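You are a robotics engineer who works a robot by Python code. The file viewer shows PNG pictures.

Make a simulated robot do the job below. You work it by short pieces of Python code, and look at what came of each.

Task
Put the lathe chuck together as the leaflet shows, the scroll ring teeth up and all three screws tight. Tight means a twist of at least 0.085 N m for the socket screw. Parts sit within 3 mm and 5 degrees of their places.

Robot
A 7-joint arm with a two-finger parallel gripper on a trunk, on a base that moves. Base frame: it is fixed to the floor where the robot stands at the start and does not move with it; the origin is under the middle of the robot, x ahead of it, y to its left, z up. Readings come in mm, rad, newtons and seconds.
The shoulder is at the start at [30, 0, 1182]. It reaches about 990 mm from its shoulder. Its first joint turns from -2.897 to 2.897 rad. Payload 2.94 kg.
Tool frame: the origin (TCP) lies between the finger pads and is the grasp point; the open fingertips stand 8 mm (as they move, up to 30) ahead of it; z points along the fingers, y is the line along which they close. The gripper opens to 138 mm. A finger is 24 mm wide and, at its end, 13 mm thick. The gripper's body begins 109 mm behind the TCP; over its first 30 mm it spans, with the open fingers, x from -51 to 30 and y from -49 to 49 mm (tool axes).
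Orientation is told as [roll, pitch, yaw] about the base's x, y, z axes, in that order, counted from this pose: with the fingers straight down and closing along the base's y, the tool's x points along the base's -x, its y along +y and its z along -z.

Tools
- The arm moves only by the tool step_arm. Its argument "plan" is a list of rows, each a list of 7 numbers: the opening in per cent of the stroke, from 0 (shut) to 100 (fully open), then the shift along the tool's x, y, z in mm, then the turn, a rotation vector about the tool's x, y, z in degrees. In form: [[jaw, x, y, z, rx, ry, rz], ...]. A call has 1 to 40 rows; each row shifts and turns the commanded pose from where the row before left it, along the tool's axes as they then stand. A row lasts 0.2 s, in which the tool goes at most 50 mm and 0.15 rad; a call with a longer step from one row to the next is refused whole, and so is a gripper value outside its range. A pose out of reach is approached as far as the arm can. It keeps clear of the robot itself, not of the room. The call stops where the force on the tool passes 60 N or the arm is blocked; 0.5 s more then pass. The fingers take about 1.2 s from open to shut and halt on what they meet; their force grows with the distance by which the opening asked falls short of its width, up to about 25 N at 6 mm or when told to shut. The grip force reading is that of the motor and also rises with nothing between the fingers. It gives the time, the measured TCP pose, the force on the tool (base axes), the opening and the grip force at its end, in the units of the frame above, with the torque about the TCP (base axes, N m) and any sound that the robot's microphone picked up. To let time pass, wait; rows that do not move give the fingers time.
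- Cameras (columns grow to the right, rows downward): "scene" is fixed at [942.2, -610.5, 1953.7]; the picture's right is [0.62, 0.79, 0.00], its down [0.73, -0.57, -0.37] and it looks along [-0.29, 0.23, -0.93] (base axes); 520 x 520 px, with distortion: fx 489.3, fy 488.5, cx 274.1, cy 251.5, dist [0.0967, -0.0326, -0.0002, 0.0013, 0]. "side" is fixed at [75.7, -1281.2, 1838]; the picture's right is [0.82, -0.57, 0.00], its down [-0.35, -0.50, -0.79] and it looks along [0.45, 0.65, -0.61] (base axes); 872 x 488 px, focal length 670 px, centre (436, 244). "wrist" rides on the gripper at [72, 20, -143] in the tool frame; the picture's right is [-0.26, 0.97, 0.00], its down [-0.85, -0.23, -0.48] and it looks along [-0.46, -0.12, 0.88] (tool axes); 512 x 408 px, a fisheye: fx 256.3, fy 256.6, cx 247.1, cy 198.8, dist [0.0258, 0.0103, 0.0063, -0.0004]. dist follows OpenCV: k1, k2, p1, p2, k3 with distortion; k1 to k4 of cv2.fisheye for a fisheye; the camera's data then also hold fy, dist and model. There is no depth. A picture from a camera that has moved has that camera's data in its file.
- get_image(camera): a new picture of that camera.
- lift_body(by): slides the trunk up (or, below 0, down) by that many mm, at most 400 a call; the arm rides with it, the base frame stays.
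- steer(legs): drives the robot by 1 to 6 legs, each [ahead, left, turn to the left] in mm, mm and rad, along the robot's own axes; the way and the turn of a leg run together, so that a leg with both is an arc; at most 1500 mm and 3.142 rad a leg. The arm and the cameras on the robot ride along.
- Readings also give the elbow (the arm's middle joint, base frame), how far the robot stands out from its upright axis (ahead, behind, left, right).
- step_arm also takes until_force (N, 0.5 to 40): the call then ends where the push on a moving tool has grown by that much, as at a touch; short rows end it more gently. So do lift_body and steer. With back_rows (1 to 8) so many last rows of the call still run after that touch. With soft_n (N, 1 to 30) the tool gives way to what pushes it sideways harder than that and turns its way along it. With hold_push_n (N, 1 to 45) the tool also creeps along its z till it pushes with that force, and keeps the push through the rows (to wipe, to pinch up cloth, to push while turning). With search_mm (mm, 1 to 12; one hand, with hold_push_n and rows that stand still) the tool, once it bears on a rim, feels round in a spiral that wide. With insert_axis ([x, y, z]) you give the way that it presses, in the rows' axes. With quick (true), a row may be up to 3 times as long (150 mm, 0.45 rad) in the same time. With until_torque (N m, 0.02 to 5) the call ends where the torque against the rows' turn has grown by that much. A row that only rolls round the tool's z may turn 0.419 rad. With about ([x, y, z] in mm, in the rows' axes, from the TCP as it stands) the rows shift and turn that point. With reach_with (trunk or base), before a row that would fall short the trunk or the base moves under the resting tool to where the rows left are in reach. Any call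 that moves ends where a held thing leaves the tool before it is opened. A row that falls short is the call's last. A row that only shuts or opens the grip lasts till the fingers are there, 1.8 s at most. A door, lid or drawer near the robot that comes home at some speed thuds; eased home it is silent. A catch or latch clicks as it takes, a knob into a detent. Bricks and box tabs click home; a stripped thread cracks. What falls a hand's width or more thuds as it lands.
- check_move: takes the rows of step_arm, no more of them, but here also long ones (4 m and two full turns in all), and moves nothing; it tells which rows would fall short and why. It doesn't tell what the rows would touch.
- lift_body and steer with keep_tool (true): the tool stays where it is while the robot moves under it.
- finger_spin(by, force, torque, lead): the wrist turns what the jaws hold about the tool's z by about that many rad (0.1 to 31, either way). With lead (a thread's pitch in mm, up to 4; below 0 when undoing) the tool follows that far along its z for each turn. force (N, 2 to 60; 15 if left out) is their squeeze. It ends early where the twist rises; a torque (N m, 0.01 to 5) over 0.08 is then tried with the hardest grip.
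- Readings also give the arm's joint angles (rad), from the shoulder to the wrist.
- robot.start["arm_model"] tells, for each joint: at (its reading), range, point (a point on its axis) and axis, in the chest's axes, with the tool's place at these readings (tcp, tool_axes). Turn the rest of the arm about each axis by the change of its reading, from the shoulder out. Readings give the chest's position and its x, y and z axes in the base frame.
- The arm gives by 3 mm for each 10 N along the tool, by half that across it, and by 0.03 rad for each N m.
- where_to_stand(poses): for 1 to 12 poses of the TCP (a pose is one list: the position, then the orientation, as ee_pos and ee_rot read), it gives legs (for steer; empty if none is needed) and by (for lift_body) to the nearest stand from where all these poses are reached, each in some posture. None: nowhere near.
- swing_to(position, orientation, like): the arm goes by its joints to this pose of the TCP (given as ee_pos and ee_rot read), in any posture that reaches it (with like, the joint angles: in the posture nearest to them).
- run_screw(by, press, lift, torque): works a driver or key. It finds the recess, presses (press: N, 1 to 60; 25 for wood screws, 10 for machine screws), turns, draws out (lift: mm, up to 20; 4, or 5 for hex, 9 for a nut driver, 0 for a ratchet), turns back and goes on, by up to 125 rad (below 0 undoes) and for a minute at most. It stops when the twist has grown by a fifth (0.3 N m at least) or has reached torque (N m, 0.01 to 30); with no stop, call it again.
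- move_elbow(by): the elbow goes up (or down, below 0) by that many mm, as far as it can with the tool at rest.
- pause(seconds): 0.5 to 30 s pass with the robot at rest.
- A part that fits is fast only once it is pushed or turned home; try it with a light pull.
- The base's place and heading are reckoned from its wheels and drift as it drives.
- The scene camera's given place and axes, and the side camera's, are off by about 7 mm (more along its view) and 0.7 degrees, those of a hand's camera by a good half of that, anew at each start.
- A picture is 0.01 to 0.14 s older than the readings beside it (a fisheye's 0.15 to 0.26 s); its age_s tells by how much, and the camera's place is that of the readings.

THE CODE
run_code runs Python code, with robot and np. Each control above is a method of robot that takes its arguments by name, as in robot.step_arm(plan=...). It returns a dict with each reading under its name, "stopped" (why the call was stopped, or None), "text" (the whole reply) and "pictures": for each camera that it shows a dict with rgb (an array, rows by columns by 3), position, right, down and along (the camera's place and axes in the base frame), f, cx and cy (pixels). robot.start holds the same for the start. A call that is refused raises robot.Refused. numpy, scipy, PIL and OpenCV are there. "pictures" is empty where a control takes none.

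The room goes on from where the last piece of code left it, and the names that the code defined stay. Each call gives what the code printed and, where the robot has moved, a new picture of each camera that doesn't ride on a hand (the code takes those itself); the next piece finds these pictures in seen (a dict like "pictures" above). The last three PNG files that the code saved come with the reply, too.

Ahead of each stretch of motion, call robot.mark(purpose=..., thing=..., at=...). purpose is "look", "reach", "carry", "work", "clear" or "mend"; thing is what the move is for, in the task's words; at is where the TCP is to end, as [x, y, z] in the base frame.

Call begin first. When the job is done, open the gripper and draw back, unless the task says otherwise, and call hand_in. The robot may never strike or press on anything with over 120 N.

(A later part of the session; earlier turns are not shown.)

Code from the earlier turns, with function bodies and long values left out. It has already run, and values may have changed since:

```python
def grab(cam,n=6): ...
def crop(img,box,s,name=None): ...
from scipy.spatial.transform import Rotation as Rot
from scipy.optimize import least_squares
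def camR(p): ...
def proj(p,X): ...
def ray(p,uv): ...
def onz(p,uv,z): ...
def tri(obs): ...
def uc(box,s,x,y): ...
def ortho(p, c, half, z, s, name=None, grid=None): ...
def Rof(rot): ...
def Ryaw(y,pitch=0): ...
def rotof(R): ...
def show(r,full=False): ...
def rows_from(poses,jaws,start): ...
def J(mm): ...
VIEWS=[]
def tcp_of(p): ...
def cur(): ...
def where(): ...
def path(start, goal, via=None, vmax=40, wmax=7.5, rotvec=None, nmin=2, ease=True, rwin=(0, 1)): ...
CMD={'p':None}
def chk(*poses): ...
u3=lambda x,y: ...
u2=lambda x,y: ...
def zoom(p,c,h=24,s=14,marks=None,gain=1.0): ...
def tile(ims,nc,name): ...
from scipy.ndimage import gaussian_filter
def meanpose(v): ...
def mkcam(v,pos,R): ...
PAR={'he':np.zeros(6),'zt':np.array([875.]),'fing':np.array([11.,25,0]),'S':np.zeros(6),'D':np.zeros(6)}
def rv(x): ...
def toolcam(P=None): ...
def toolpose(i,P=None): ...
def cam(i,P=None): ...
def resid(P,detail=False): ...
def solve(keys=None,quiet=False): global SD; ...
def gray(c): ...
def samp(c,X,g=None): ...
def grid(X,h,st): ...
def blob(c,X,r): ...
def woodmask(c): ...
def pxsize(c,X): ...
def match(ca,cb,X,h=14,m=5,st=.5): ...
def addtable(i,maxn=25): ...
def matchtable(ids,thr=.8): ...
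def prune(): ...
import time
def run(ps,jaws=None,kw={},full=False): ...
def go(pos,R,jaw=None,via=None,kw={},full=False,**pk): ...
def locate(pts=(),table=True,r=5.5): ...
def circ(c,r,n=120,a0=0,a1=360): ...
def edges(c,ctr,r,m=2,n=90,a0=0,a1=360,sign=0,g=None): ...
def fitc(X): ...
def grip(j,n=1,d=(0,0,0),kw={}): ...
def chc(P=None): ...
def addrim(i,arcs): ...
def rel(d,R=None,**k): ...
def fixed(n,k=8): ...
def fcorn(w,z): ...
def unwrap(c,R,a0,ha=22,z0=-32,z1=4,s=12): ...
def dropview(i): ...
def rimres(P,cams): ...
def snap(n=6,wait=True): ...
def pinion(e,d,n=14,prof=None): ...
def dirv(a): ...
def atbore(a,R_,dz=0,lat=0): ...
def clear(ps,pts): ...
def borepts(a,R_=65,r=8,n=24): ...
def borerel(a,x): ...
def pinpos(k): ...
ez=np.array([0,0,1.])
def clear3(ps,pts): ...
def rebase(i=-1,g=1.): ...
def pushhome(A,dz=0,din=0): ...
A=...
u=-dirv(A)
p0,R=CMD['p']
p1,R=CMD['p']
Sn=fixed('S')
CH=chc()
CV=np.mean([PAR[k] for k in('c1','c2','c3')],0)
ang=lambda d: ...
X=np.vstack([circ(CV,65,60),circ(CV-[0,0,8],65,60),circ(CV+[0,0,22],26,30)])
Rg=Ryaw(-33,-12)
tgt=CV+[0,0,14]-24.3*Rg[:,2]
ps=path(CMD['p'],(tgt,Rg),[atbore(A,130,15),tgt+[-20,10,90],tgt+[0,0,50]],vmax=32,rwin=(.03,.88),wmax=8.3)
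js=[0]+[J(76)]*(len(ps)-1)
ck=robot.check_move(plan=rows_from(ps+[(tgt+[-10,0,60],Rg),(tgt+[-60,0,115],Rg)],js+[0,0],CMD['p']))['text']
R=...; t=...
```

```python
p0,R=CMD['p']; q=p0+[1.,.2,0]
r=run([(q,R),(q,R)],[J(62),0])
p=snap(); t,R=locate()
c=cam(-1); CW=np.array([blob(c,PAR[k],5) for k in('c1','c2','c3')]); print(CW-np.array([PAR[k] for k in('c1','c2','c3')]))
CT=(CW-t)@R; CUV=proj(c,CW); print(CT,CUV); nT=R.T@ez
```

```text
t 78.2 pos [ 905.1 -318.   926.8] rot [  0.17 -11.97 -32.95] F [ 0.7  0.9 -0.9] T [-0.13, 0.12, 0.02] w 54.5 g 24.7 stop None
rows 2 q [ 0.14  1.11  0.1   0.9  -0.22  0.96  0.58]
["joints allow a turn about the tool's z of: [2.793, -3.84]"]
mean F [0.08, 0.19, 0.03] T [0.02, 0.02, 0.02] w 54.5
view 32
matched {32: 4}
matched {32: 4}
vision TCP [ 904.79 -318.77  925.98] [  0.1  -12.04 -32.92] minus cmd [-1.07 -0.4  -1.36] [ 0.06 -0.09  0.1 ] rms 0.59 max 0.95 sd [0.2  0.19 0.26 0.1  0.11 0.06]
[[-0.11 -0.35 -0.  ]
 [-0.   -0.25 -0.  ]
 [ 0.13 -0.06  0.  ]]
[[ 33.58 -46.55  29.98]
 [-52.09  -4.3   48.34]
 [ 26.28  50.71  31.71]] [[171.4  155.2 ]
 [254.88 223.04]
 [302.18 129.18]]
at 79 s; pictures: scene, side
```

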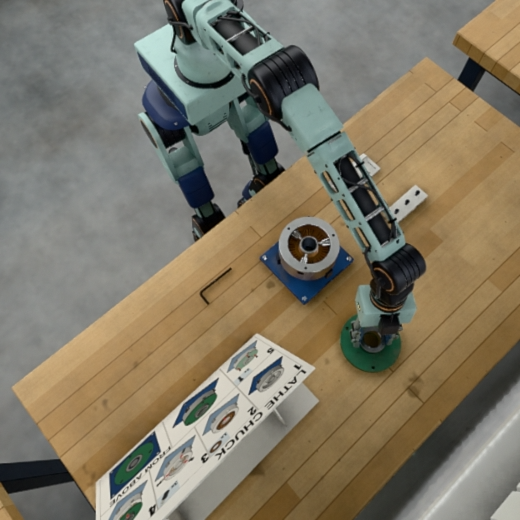

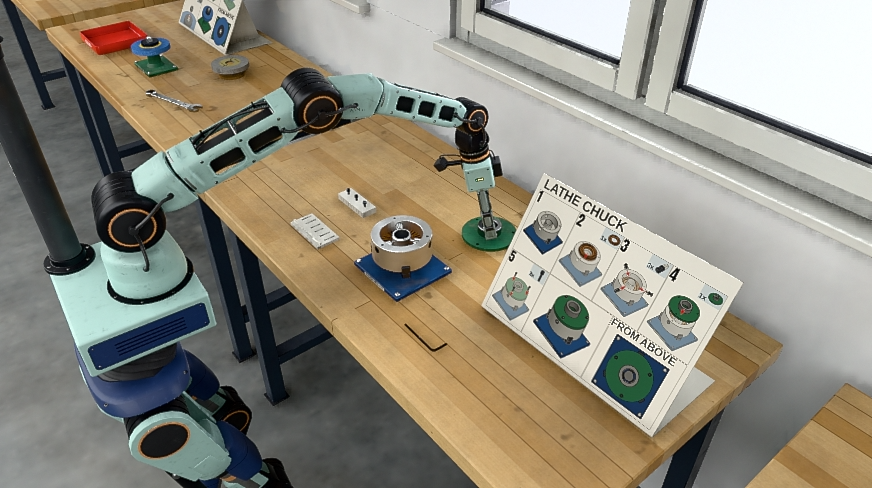

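```python
HW=np.array([PAR[k] for k in('h1','h2','h3')])
def coverpose(h):
    Wd=HW+[0,0,h]; Wd[:,2]=Wd[:,2].mean()
    R=Rot.align_vectors(Wd-Wd.mean(0),CT-CT.mean(0))[0].as_matrix(); return Wd.mean(0)-R@CT.mean(0),R
rebase(g=.5)
g=coverpose(18); print(g[0],np.degrees(rotof(g[1])))
robot.mark(purpose='carry',thing='cover',at=list(map(float,coverpose(8)[0])))
s0=CMD['p'][0]
ps=path(CMD['p'],g,[s0+[0,0,130],s0+[-70,3,150],g[0]+[15,0,30]],vmax=28)
print(np.array([[np.hypot(*(a+b@CT.mean(0)-CH)[:2])-130,(a+b@CT.mean(0))[2]-11.7-CH[2]] for a,b in ps]).T)
ck=robot.check_move(plan=rows_from(ps,[0]*len(ps),CMD['p']))['text']; print(ck)
def covercheck(arcs=None):
    t,R=locate(); i=len(VIEWS)-1
    if arcs: addrim(i,arcs); solve([('v',i)],True); t,R=toolpose(i)
    c=cam(-1); X=t+CT@R.T; B=np.array([blob(c,x,4.8) for x in X])
    print('slip px',(proj(c,B)-CUV).ravel()); d=X-HW; print('holes minus body holes\n',d,'mean',d.mean(0),'twist deg',np.mean([ang(x-X.mean(0))-ang(h-CH) for x,h in zip(X,HW)]).round(2)); return d
if ck.startswith('every'):
    r=run(ps); p=snap(); crop(p['rgb'],(0,0,512,408),3,'w.png'); covercheck()
```

```text
[ 672.72 -304.21 1032.41] [  0.1  -12.05 -42.9 ]
[[ 103.39  101.92   96.75   86.39   69.7    47.58   22.4    -4.08  -30.97  -57.88  -84.51 -110.37 -126.22 -130.  ]
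 [ -90.89  -70.15  -43.77  -18.99    2.01   17.24   26.68   31.56   33.01   31.67   27.65   20.17   11.08    6.3 ]]
every row is in reach
t 82.3 pos [ 675.3 -304.3 1034.1] rot [  0.11 -11.92 -42.8 ] F [  0.    0.2 -11.1] T [0.04, 0.03, -0.03] w 53.9 g 23.5 stop None
rows 14 q [ 0.15  0.36  0.06  1.94 -0.23  0.69  0.82]
["joints allow a turn about the tool's z of: [3.316, -4.538]"]
mean F [0.28, 0.18, -10.85] T [0.02, 0.03, -0.01] w 53.9
view 33
matched {33: 14}
matched {33: 14}
vision TCP [ 673.76 -303.7  1033.52] [  0.07 -12.05 -42.75] minus cmd [1.04 0.5  1.12] [-0.03  0.02  0.15] rms 0.33 max 1.09 sd [0.22 0.29 0.22 0.07 0.05 0.03]
slip px [ 0.86 -3.27 -2.6   0.18  1.11  1.3 ]
holes minus body holes
 [[ 0.95  0.24 19.16]
 [ 1.11  0.71 19.12]
 [ 1.05  0.54 19.08]] mean [ 1.04  0.5  19.12] twist deg 0.15
at 83 s; pictures: scene, side, w.png
```

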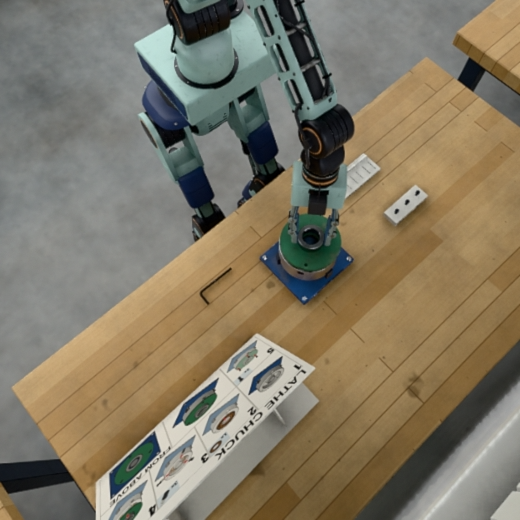

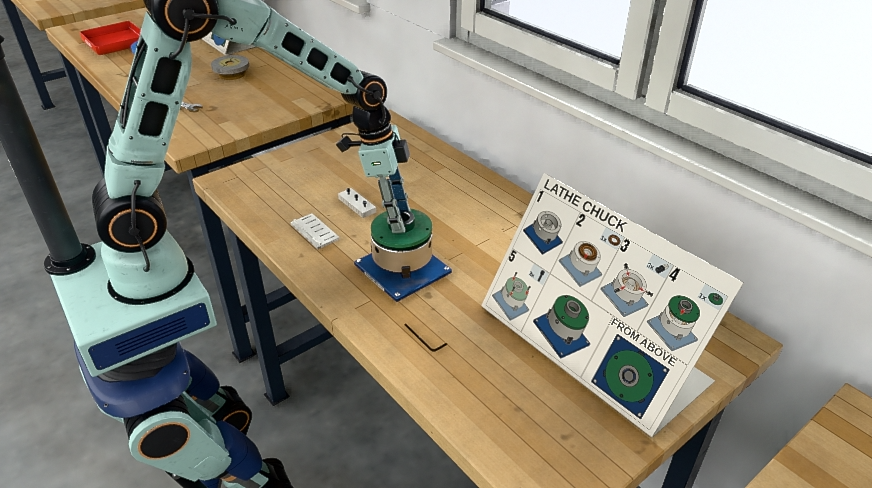

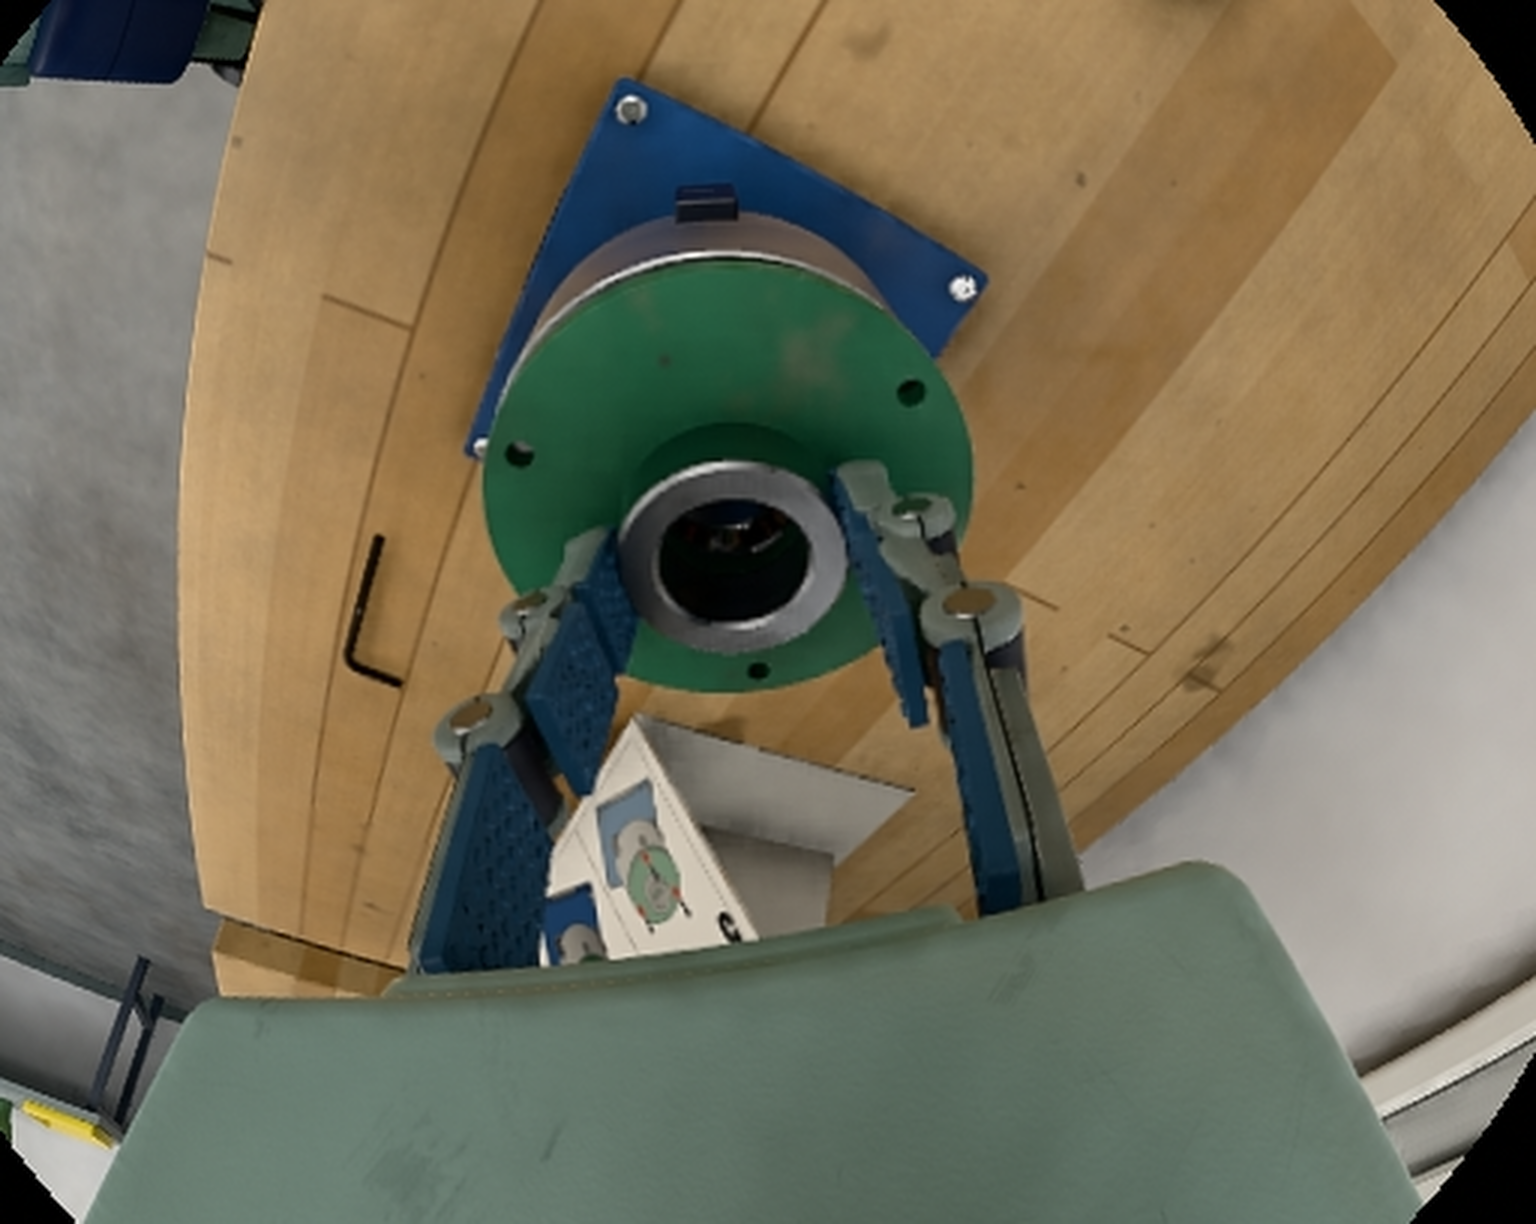

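```python
def green(c):
    a=c['rgb'].astype(np.float32); return a[...,1]-a[...,0]
def holefit(c,X,g=None,r=3.1):
    X=np.array(X,float)
    for it in range(3):
        Ed,s=edges(c,X,r,1.6 if it else 2.6,36,sign=1,g=g); f=least_squares(lambda q:np.hypot(Ed[:,0]-q[0],Ed[:,1]-q[1])-q[2],np.r_[X[:2],r],loss='cauchy',f_scale=.15).x; X[:2]=f[:2]
    return X,f[2]
def coverfeat(i,X0):
    c=cam(i); g=green(c); c0=X0.mean(0)
    H=[holefit(c,blob(c,x,5),g) for x in X0]; print('hole r',[h[1].round(2) for h in H]); H=np.array([h[0] for h in H]); c0=H.mean(0)
    a=np.degrees(rotof(toolpose(i)[1]))[2]
    rim=np.vstack([edges(c,c0,64.8,2.5,n,a+a0,a+a1,-1,g)[0] for a0,a1,n in((100,255,40),(-25,35,16))])
    hub=np.vstack([edges(c,c0+[0,0,22],18.7,2,60,sign=1)[0]])
    print('centre by holes',c0,'rim',fitc(rim),'hub bore',fitc(hub)); return H,rim,hub
t32,R32=toolpose(32); t33,R33=toolpose(33)
F32=coverfeat(32,t32+CT@R32.T); F33=coverfeat(33,t33+CT@R33.T)
for H in (F32[0],F33[0]): print(np.array([(ang(x-H.mean(0)),np.linalg.norm(x-H.mean(0))) for x in H]).T)
print(F33[0]-HW)
tile([ortho(cam(i),x,8,x[2],25,None,None) for i,F in((32,F32),(33,F33)) for x in F[0]],3,'a.png')
Dn=fixed('D'); tile([zoom(Dn,proj(Dn,CH+[0,0,10]),36,14,proj(Dn,np.vstack([circ(F33[0].mean(0),65,40),circ(CH,65,40)])))],1,'b.png')
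```

```text
hole r [np.float64(3.27), np.float64(2.94), np.float64(3.31)]
centre by holes [ 909.13 -321.65  889.57] rim (array([ 908.88, -320.29,   65.23]), np.float64(0.35), 56) hub bore (array([ 909.45, -321.63,   19.1 ]), np.float64(0.19), 60)
hole r [np.float64(3.3), np.float64(2.6), np.float64(3.12)]
centre by holes [ 677.14 -306.45  997.12] rim (array([ 678.  , -304.92,   65.53]), np.float64(0.42), 55) hub bore (array([ 676.33, -305.45,   18.25]), np.float64(0.23), 60)
[[-157.44  -37.51   82.59]
 [  56.17   56.24   56.26]]
[[-170.18  -49.82   70.85]
 [  55.82   56.77   56.  ]]
[[ 0.42  4.09 19.16]
 [-0.82 -0.87 19.12]
 [ 2.39  0.46 19.08]]
at 83 s; pictures: a.png, b.png
```

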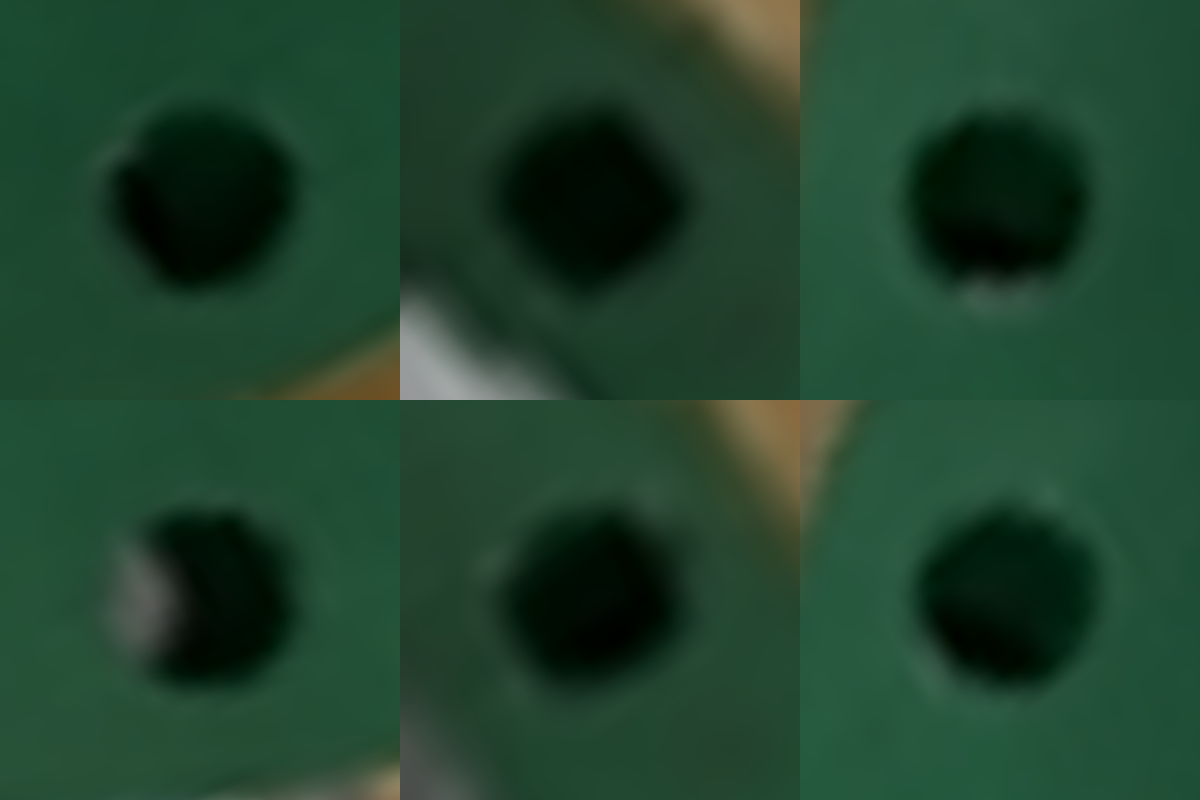

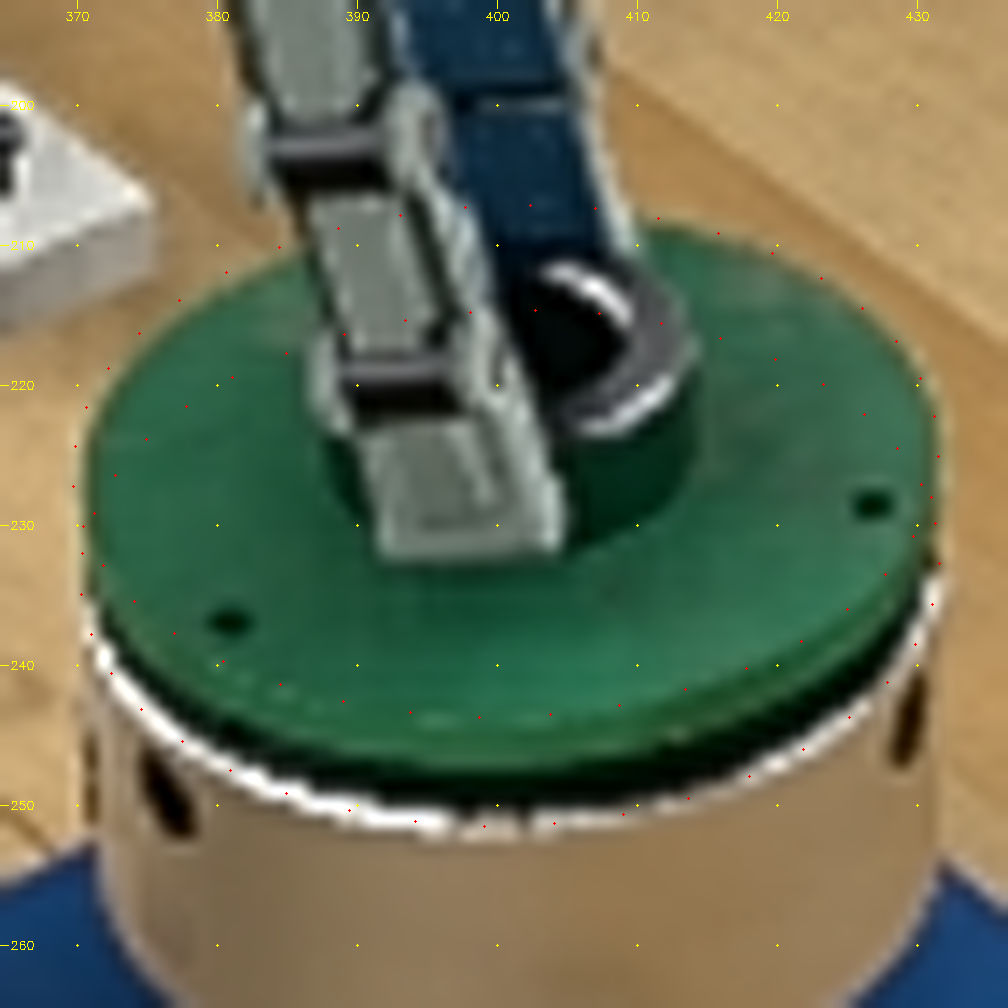

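```python
HM=np.array([dirv(a)*56.15 for a in(-167.26,-47.26,72.74)])
def coverfit(x0,fixedholes={'D':(0,1),'S':(0,1,2)},pic='a.png',usewrist=True):
    c=cam(-1); cams={'W':c,'D':fixed('D'),'S':fixed('S')}; x=np.array(x0,float)
    def W(x,P): return CH+x[:3]+P@rv(x[3:]).T
    a=np.degrees(rotof(toolpose(len(VIEWS)-1)[1]))[2]
    for it in range(2):
        obs=[]; eo=[]
        if usewrist:
            for k in range(3): obs.append(('W',k,proj(c,holefit(c,W(x,HM[k]),green(c))[0]),.2))
        for n,ks in fixedholes.items():
            for k in ks: obs.append((n,k,proj(cams[n],blob(cams[n],W(x,HM[k]),5.5)),.2))
        def ed(n,r,z,a0,a1,m,sign,g,cnt):
            cc=cams[n]; rr=np.arange(r-m,r+m,.1); X=W(x,np.stack([circ((0,0,z),q,cnt,a0,a1) for q in rr],1))
            D=gaussian_filter(samp(cc,X,g),(0,3),order=(0,1))*sign; j=D.argmax(1); ok=(j>3)&(j<len(rr)-4)
            eo.append((n,r,z,proj(cc,X[np.arange(cnt),j][ok])))
        red=c['rgb'][...,0].astype(np.float32)
        if usewrist:
            ed('W',64.8,0,a+100,a+135,2,1,red,8); ed('W',64.8,0,a+235,a+255,2,1,red,5); ed('W',64.8,0,a-25,a+35,2,1,red,12)
            ed('W',27.2,21.7,a+120,a+240,2,-1,red,14); ed('W',27.2,21.7,a-60,a+60,2,-1,red,14)
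        def f(x):
            o=[(proj(cams[n],W(x,HM[k]))-uv)/s for n,k,uv,s in obs]
            Rm=rv(x[3:])
            for n,r,z,uv in eo:
                d=ray(cams[n],uv)@Rm; o0=(cams[n]['position']-CH-x[:3])@Rm; P=o0+d*((z-o0[2])/d[:,2])[:,None]
                o.append((np.hypot(P[:,0],P[:,1])-r)/.5)
            return np.concatenate(o)
        s=least_squares(f,x,loss='soft_l1'); x=s.x
    print('cover pose',x,'sd',np.sqrt(np.diag(np.linalg.inv(s.jac.T@s.jac)))); print('res',s.fun[:2*len(obs)],s.fun[2*len(obs):].std().round(2) if eo else '')
    X=W(x,np.vstack([HM,circ((0,0,0),64.8,40),circ((0,0,21.7),27.2,24)]))
    tile([zoom(c,proj(c,X.mean(0)),90,4,proj(c,X)),zoom(cams['S'],proj(cams['S'],X.mean(0)),36,10,proj(cams['S'],X))],2,pic)
    return x,W(x,HM)
x,Hc=coverfit([.7,1.2,19,0,0,-2.5])
```

```text
cover pose [ 0.82  0.87 18.13 -0.54 -1.26 -2.12] sd [0.13 0.12 0.22 0.29 0.28 0.18]
res [-0.63 -0.71  1.65 -0.66 -0.71 -0.09  0.02  0.81 -1.29  0.63  8.33 -8.59 -0.06 -0.28 -1.55  3.01] 1.09
at 83 s; pictures: a.png
```

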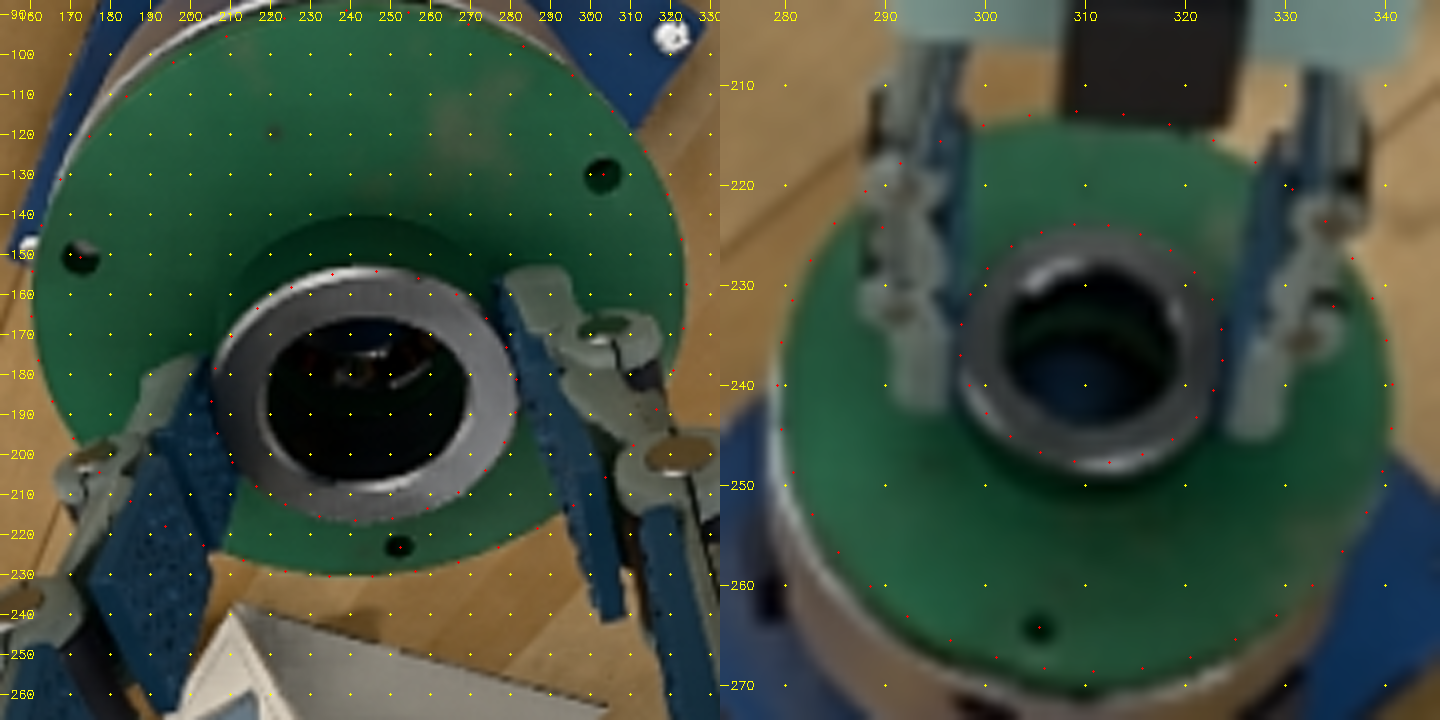

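```python
FH={'D':(0,1),'S':(1,)}
x,Hc=coverfit(x,FH); t,R=toolpose(33); CT=(Hc-t)@R; HW=CH+HM
rebase(g=.7)
g1=coverpose(14); ps=path(CMD['p'],g1,nmin=2)+[coverpose(h) for h in (12.5,11,9.6)]
r=run(ps,kw=dict(until_force=5))
p=snap(); t,R=locate(); x,Hc=coverfit([0,0,9.6,0,0,0],FH)
```

```text
cover pose [ 0.9   0.85 18.03 -0.83 -1.03 -2.32] sd [0.12 0.12 0.21 0.28 0.25 0.16]
res [-0.35 -0.93  0.9  -0.35 -0.46 -0.11 -0.19  0.21 -1.23  0.92 -0.44 -0.16] 1.04
t 84.2 pos [ 674.3 -304.6 1026.3] rot [ -0.23 -10.6  -40.68] F [  0.9   0.7 -11.6] T [0.03, 0.02, -0.02] w 53.9 g 23.5 stop None
rows 5 q [ 0.17  0.38  0.07  1.93 -0.21  0.69  0.76]
["joints allow a turn about the tool's z of: [3.316, -4.538]"]
mean F [0.78, -0.04, -10.99] T [0.06, 0.04, 0.02] w 53.9
view 34
matched {34: 14}
matched {34: 14}
vision TCP [ 672.97 -305.22 1026.  ] [ -0.14 -10.73 -40.59] minus cmd [-0.45  0.02  0.81] [-0.11  0.09 -0.2 ] rms 0.27 max 0.9 sd [0.22 0.28 0.22 0.07 0.05 0.03]
cover pose [-0.49  0.01 10.44 -0.23  0.08 -0.14] sd [0.13 0.15 0.22 0.33 0.26 0.21]
res [ 0.19 -2.07  1.68 -1.12 -1.98 -0.02 -1.14 -0.12 -2.02 -0.06 -0.68 -0.11] 0.99
at 85 s; pictures: scene, side, a.png
```

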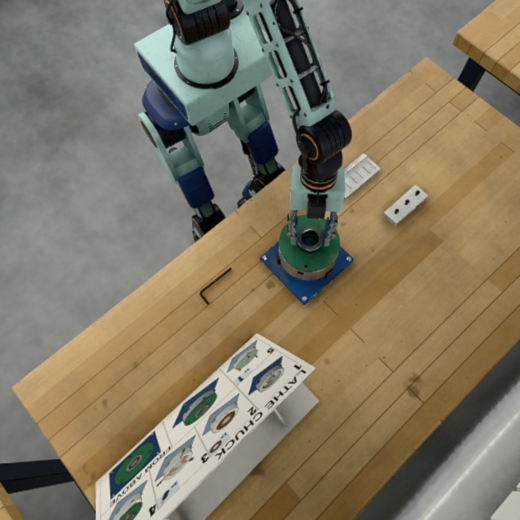

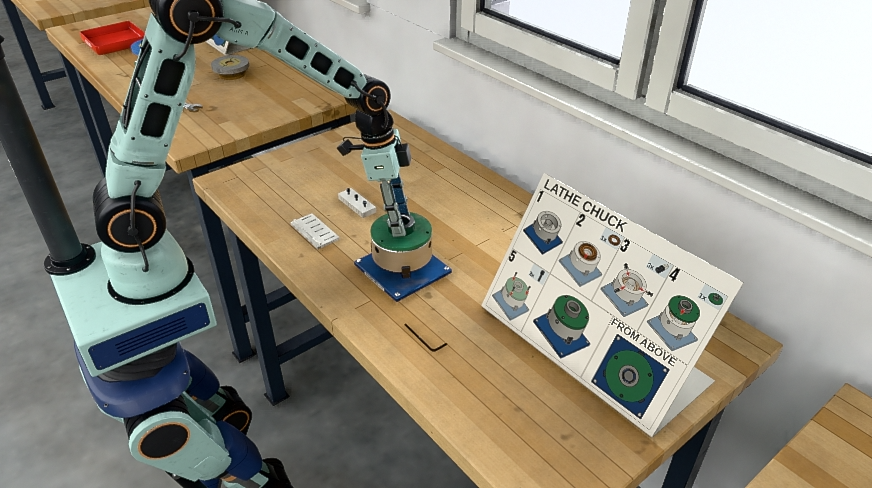

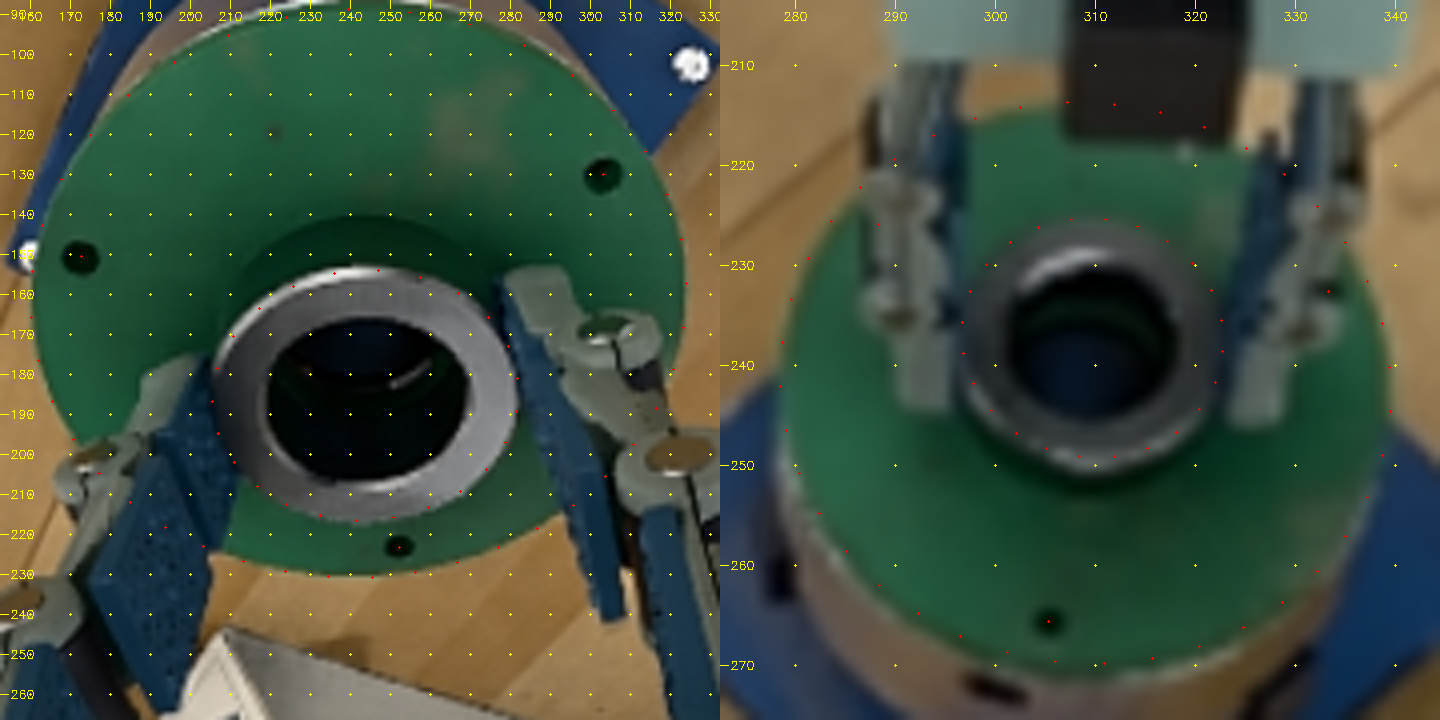

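```python
p0,R=CMD['p']; R2=rv([0,0,.1])@R
r=run([(p0+[.4,0,-dz],R2) for dz in (1,2,3,4,5,5.8)],kw=dict(until_force=10)); CMD['ok']=False
p=snap(); t,R=locate(); x,Hc=coverfit([0,0,8,0,0,0],FH)
```

```text
t 86.5 pos [ 673.1 -304.8 1025.4] rot [ -0.23 -10.71 -40.68] F [ 0. -1. -7.] T [0.08, -0.12, -0.07] w 53.9 g 23.6 stop stopped in row 6: the force on the tool changed by as much as was asked; the commanded pose now lies on the row's line, as far along as the tool got
rows 6 q [ 0.17  0.38  0.07  1.93 -0.21  0.69  0.76]
["joints allow a turn about the tool's z of: [3.316, -4.538]", "stopped in row 6: the force on the tool changed by as much as was asked; the commanded pose now lies on the row's line, as far along as the tool got"]
mean F [-0.4, -0.36, -7.35] T [-0.13, 0.17, -0.03] w 53.9
view 35
matched {35: 14}
matched {35: 14}
vision TCP [ 672.94 -304.72 1024.54] [ -0.16 -10.79 -40.63] minus cmd [-0.88  0.52  5.15] [-0.17  0.06 -0.35] rms 0.38 max 0.99 sd [0.24 0.33 0.23 0.09 0.06 0.03]
cover pose [-0.55  0.28  8.79 -0.26 -0.25 -0.14] sd [0.13 0.12 0.21 0.34 0.26 0.2 ]
res [-0.01 -1.21  1.54 -1.17 -0.29 -0.27 -0.68 -0.18 -1.19 -0.31 -1.8   0.35] 1.09
at 87 s; pictures: scene, side, a.png
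```

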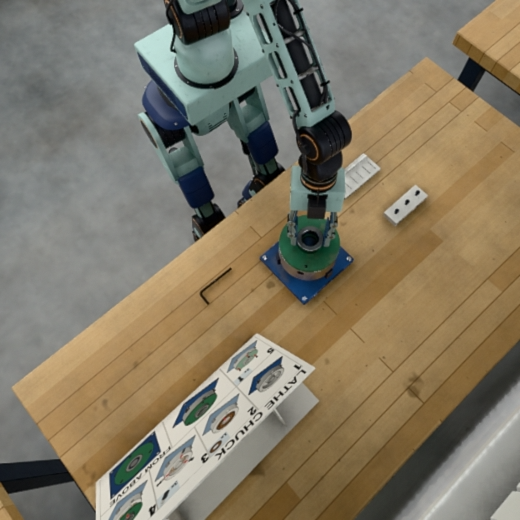

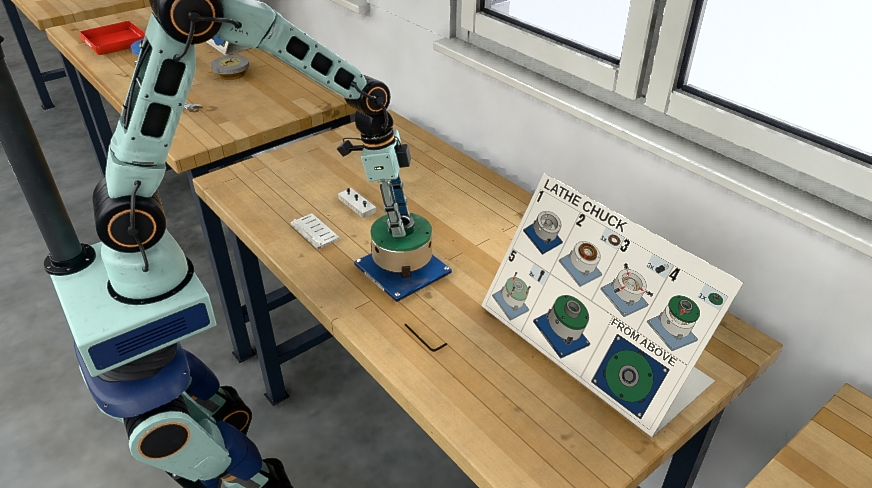

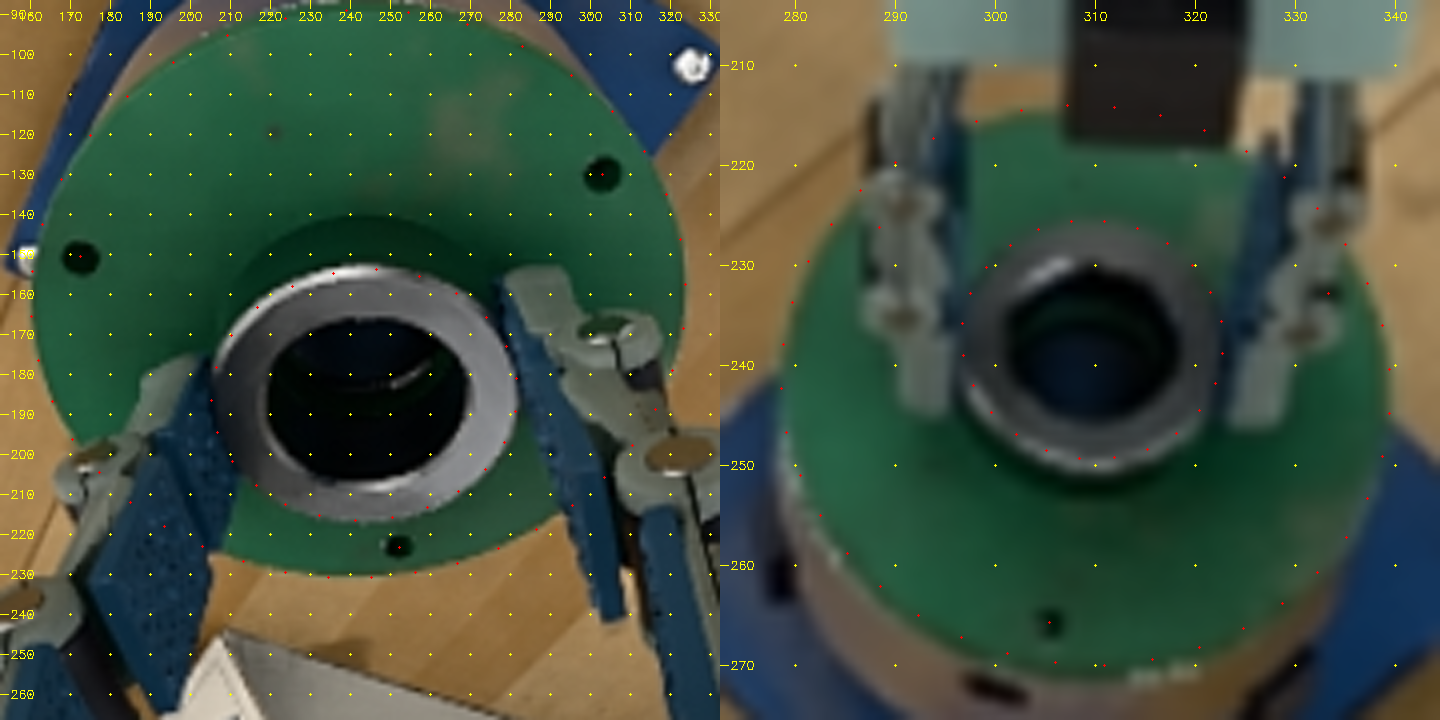

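```python
def fixedcheck(FH,h=8.6,n=16):
    for nme,ks in FH.items():
        c=fixed(nme,n); c0=cam(nme)
        for k in ks:
            b0=blob(c0,HW[k],5.5); b1=blob(c,HW[k]+[0,0,h],5.5); d=b1-b0
            print(nme,k,'cover-body',d[:2],'along right %.2f'%(d@c['right']),'body resid',(b0-HW[k])[:2])
fixedcheck(FH)
c=cam(-1); print([ (holefit(c,HW[k]+[0,0,8.6],green(c))[0]-HW[k])[:2] for k in range(3)])
Dn=fixed('D',16); tile([zoom(Dn,proj(Dn,CH),36,16)],1,'b.png')
g=gray(Dn)
```

```text
D 0 cover-body [-0.36  0.17] along right -0.38 body resid [-0.03 -0.  ]
D 1 cover-body [0.03 0.5 ] along right -0.24 body resid [-0.   -0.17]
S 1 cover-body [-0.63  0.94] along right 0.36 body resid [0.16 0.09]
[array([-0.52,  0.2 ]), array([-0.48, -0.52]), array([-0.38,  0.23])]
at 87 s; pictures: b.png
```

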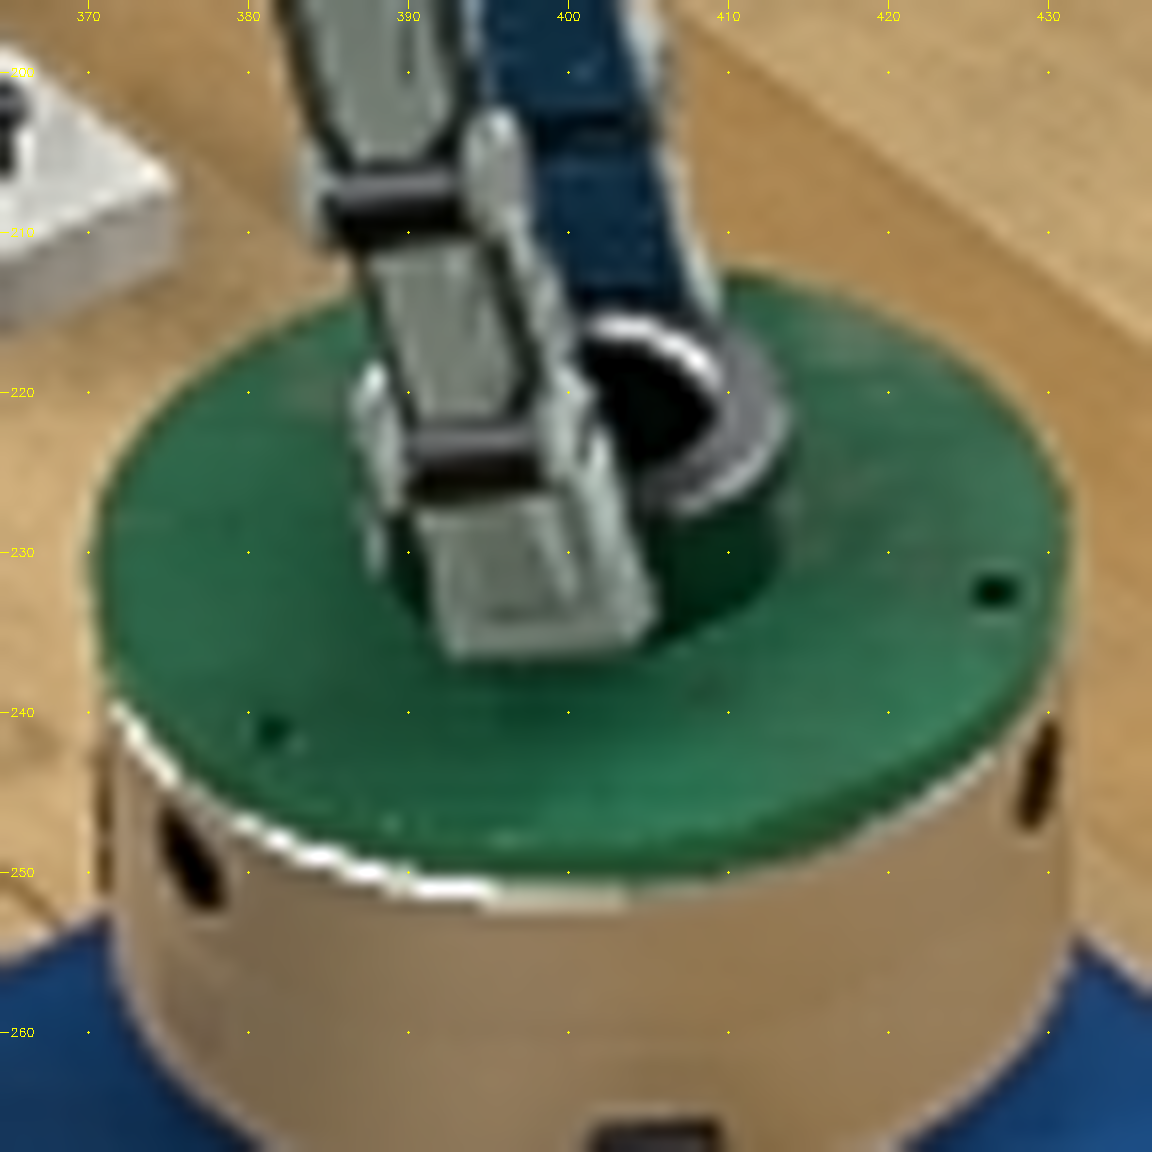

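```python
rebase(); CMD['p']=(CMD['p'][0]-[0,0,1.1],CMD['p'][1])
p0,R=CMD['p']
r=run([(p0+[.6,-.35,0],R)]); CMD['ok']=False
p=snap(); t,R=locate(); x,Hc=coverfit([0,0,8.6,0,0,0],FH); fixedcheck(FH)
c=cam(-1); print([ (holefit(c,HW[k]+[0,0,8.6],green(c))[0]-HW[k])[:2] for k in range(3)])
```

```text
t 87.3 pos [ 673.4 -304.8 1025.4] rot [  0.   -10.71 -40.51] F [-0.1  1.8 -6.9] T [-0.12, 0.07, -0.03] w 53.9 g 24.0 stop None
rows 1 q [ 0.17  0.38  0.07  1.93 -0.21  0.69  0.76]
["joints allow a turn about the tool's z of: [3.316, -4.363]"]
mean F [-0.36, 0.35, -8.31] T [0.19, -0.06, 0.06] w 53.9
view 36
matched {36: 13}
matched {36: 13}
vision TCP [ 672.97 -305.58 1024.49] [ -0.1  -10.76 -40.59] minus cmd [-0.57 -0.52  1.05] [ 0.07 -0.02  0.06] rms 0.28 max 0.8 sd [0.24 0.34 0.27 0.09 0.06 0.04]
cover pose [-0.5  -0.4   8.78 -0.26 -0.14 -0.09] sd [0.14 0.13 0.21 0.31 0.27 0.22]
res [ 0.21 -2.03  2.09 -0.43 -0.61 -0.44 -1.12 -0.36 -1.88 -0.22 -1.8   0.4 ] 0.93
D 0 cover-body [-0.15 -0.67] along right 0.28 body resid [-0.03 -0.  ]
D 1 cover-body [ 0.35 -0.35] along right 0.50 body resid [-0.   -0.17]
S 1 cover-body [-0.46  0.3 ] along right -0.04 body resid [0.16 0.09]
[array([-0.37, -0.71]), array([-0.5 , -1.19]), array([-0.35, -0.41])]
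at 88 s; pictures: scene, side, a.png
```

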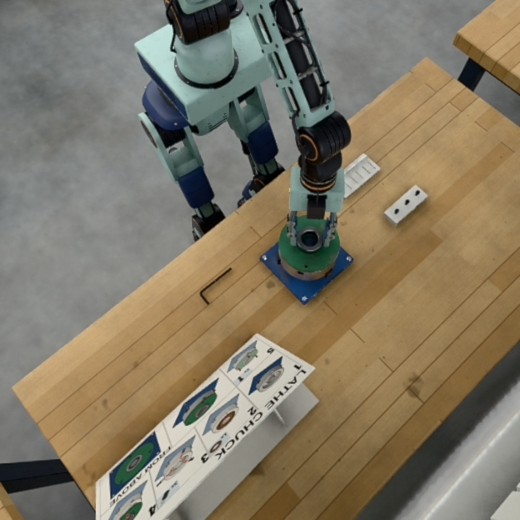

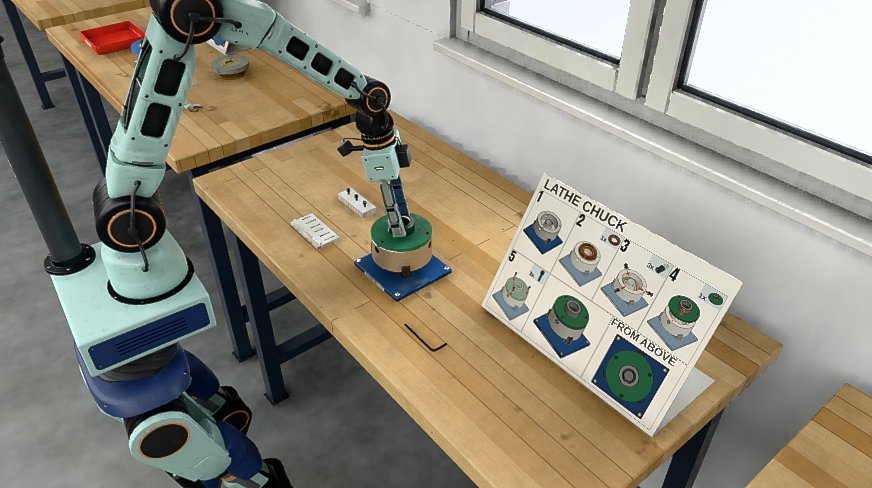

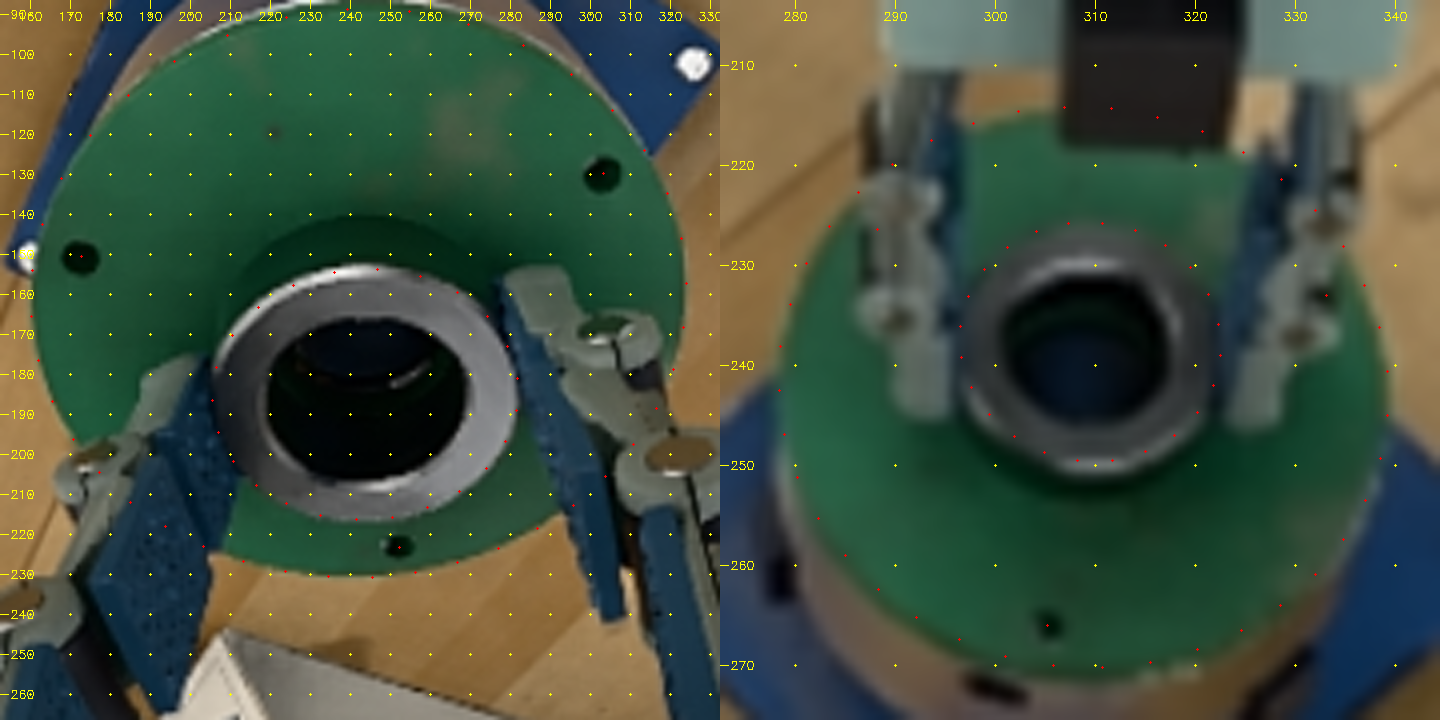

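```python
p0,R=CMD['p']
r=run([(p0+[.05,.25,0],R),(p0+[.05,.25,-1],R),(p0+[.05,.25,-2],R)])
robot.mark(purpose='clear',thing='cover',at=list(map(float,p0)))
r=grip(J(70)); CMD['ok']=False
p=snap(); t,R=locate(); x,Hc=coverfit([0,0,8.6,0,0,0],FH); fixedcheck(FH)
c=cam(-1); print([ (holefit(c,HW[k]+[0,0,8.6],green(c))[0]-HW[k])[:2] for k in range(3)])
tile([zoom(cam(i),proj(cam(i),PAR['s1']-[0,0,5]),16,18,None,1.7) for i in (4,3,11,12,20,26)],3,'b.png')
```

```text
t 88.6 pos [ 673.7 -305.7 1024.3] rot [ -0.06 -10.66 -40.62] F [ 0.5  0.2 -4.1] T [0.13, -0.01, 0.06] w 53.9 g 23.3 stop None
rows 3 q [ 0.17  0.38  0.07  1.93 -0.21  0.69  0.76]
["joints allow a turn about the tool's z of: [3.316, -4.363]"]
t 90.7 pos [ 673.2 -305.7 1024.4] rot [ -0.17 -10.66 -40.62] F [-0.2  1.   0.7] T [-0.02, -0.03, 0.05] w 69.7 g 0.1 stop None
rows 1 q [ 0.17  0.38  0.07  1.93 -0.21  0.69  0.76]
['mean force: [-0.11, -0.08, -1.66]', "joints allow a turn about the tool's z of: [3.316, -4.363]"]
mean F [0.24, -0.12, -0.01] T [0.01, 0.02, 0.0] w 69.7
view 37
matched {37: 13}
matched {37: 13}
vision TCP [ 672.79 -305.65 1024.58] [ -0.15 -10.76 -40.61] minus cmd [-0.8  -0.83  3.14] [0.03 0.02 0.02] rms 0.33 max 1.05 sd [0.24 0.34 0.27 0.09 0.06 0.04]
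cover pose [-0.14 -0.26  8.62 -0.53  0.02 -0.19] sd [0.14 0.13 0.22 0.33 0.28 0.21]
res [-0.3  -2.27  1.49 -1.59 -0.79 -0.17 -1.44 -0.45 -1.24 -0.02 -0.75  0.55] 1.03
D 0 cover-body [ 0.28 -0.48] along right 0.52 body resid [-0.03 -0.  ]
D 1 cover-body [ 0.44 -0.11] along right 0.44 body resid [-0.   -0.17]
S 1 cover-body [-0.5  0. ] along right -0.30 body resid [0.16 0.09]
[array([ 0.05, -0.49]), array([-0.03, -1.17]), array([-0.07, -0.17])]
at 91 s; pictures: scene, side, a.png, b.png
```

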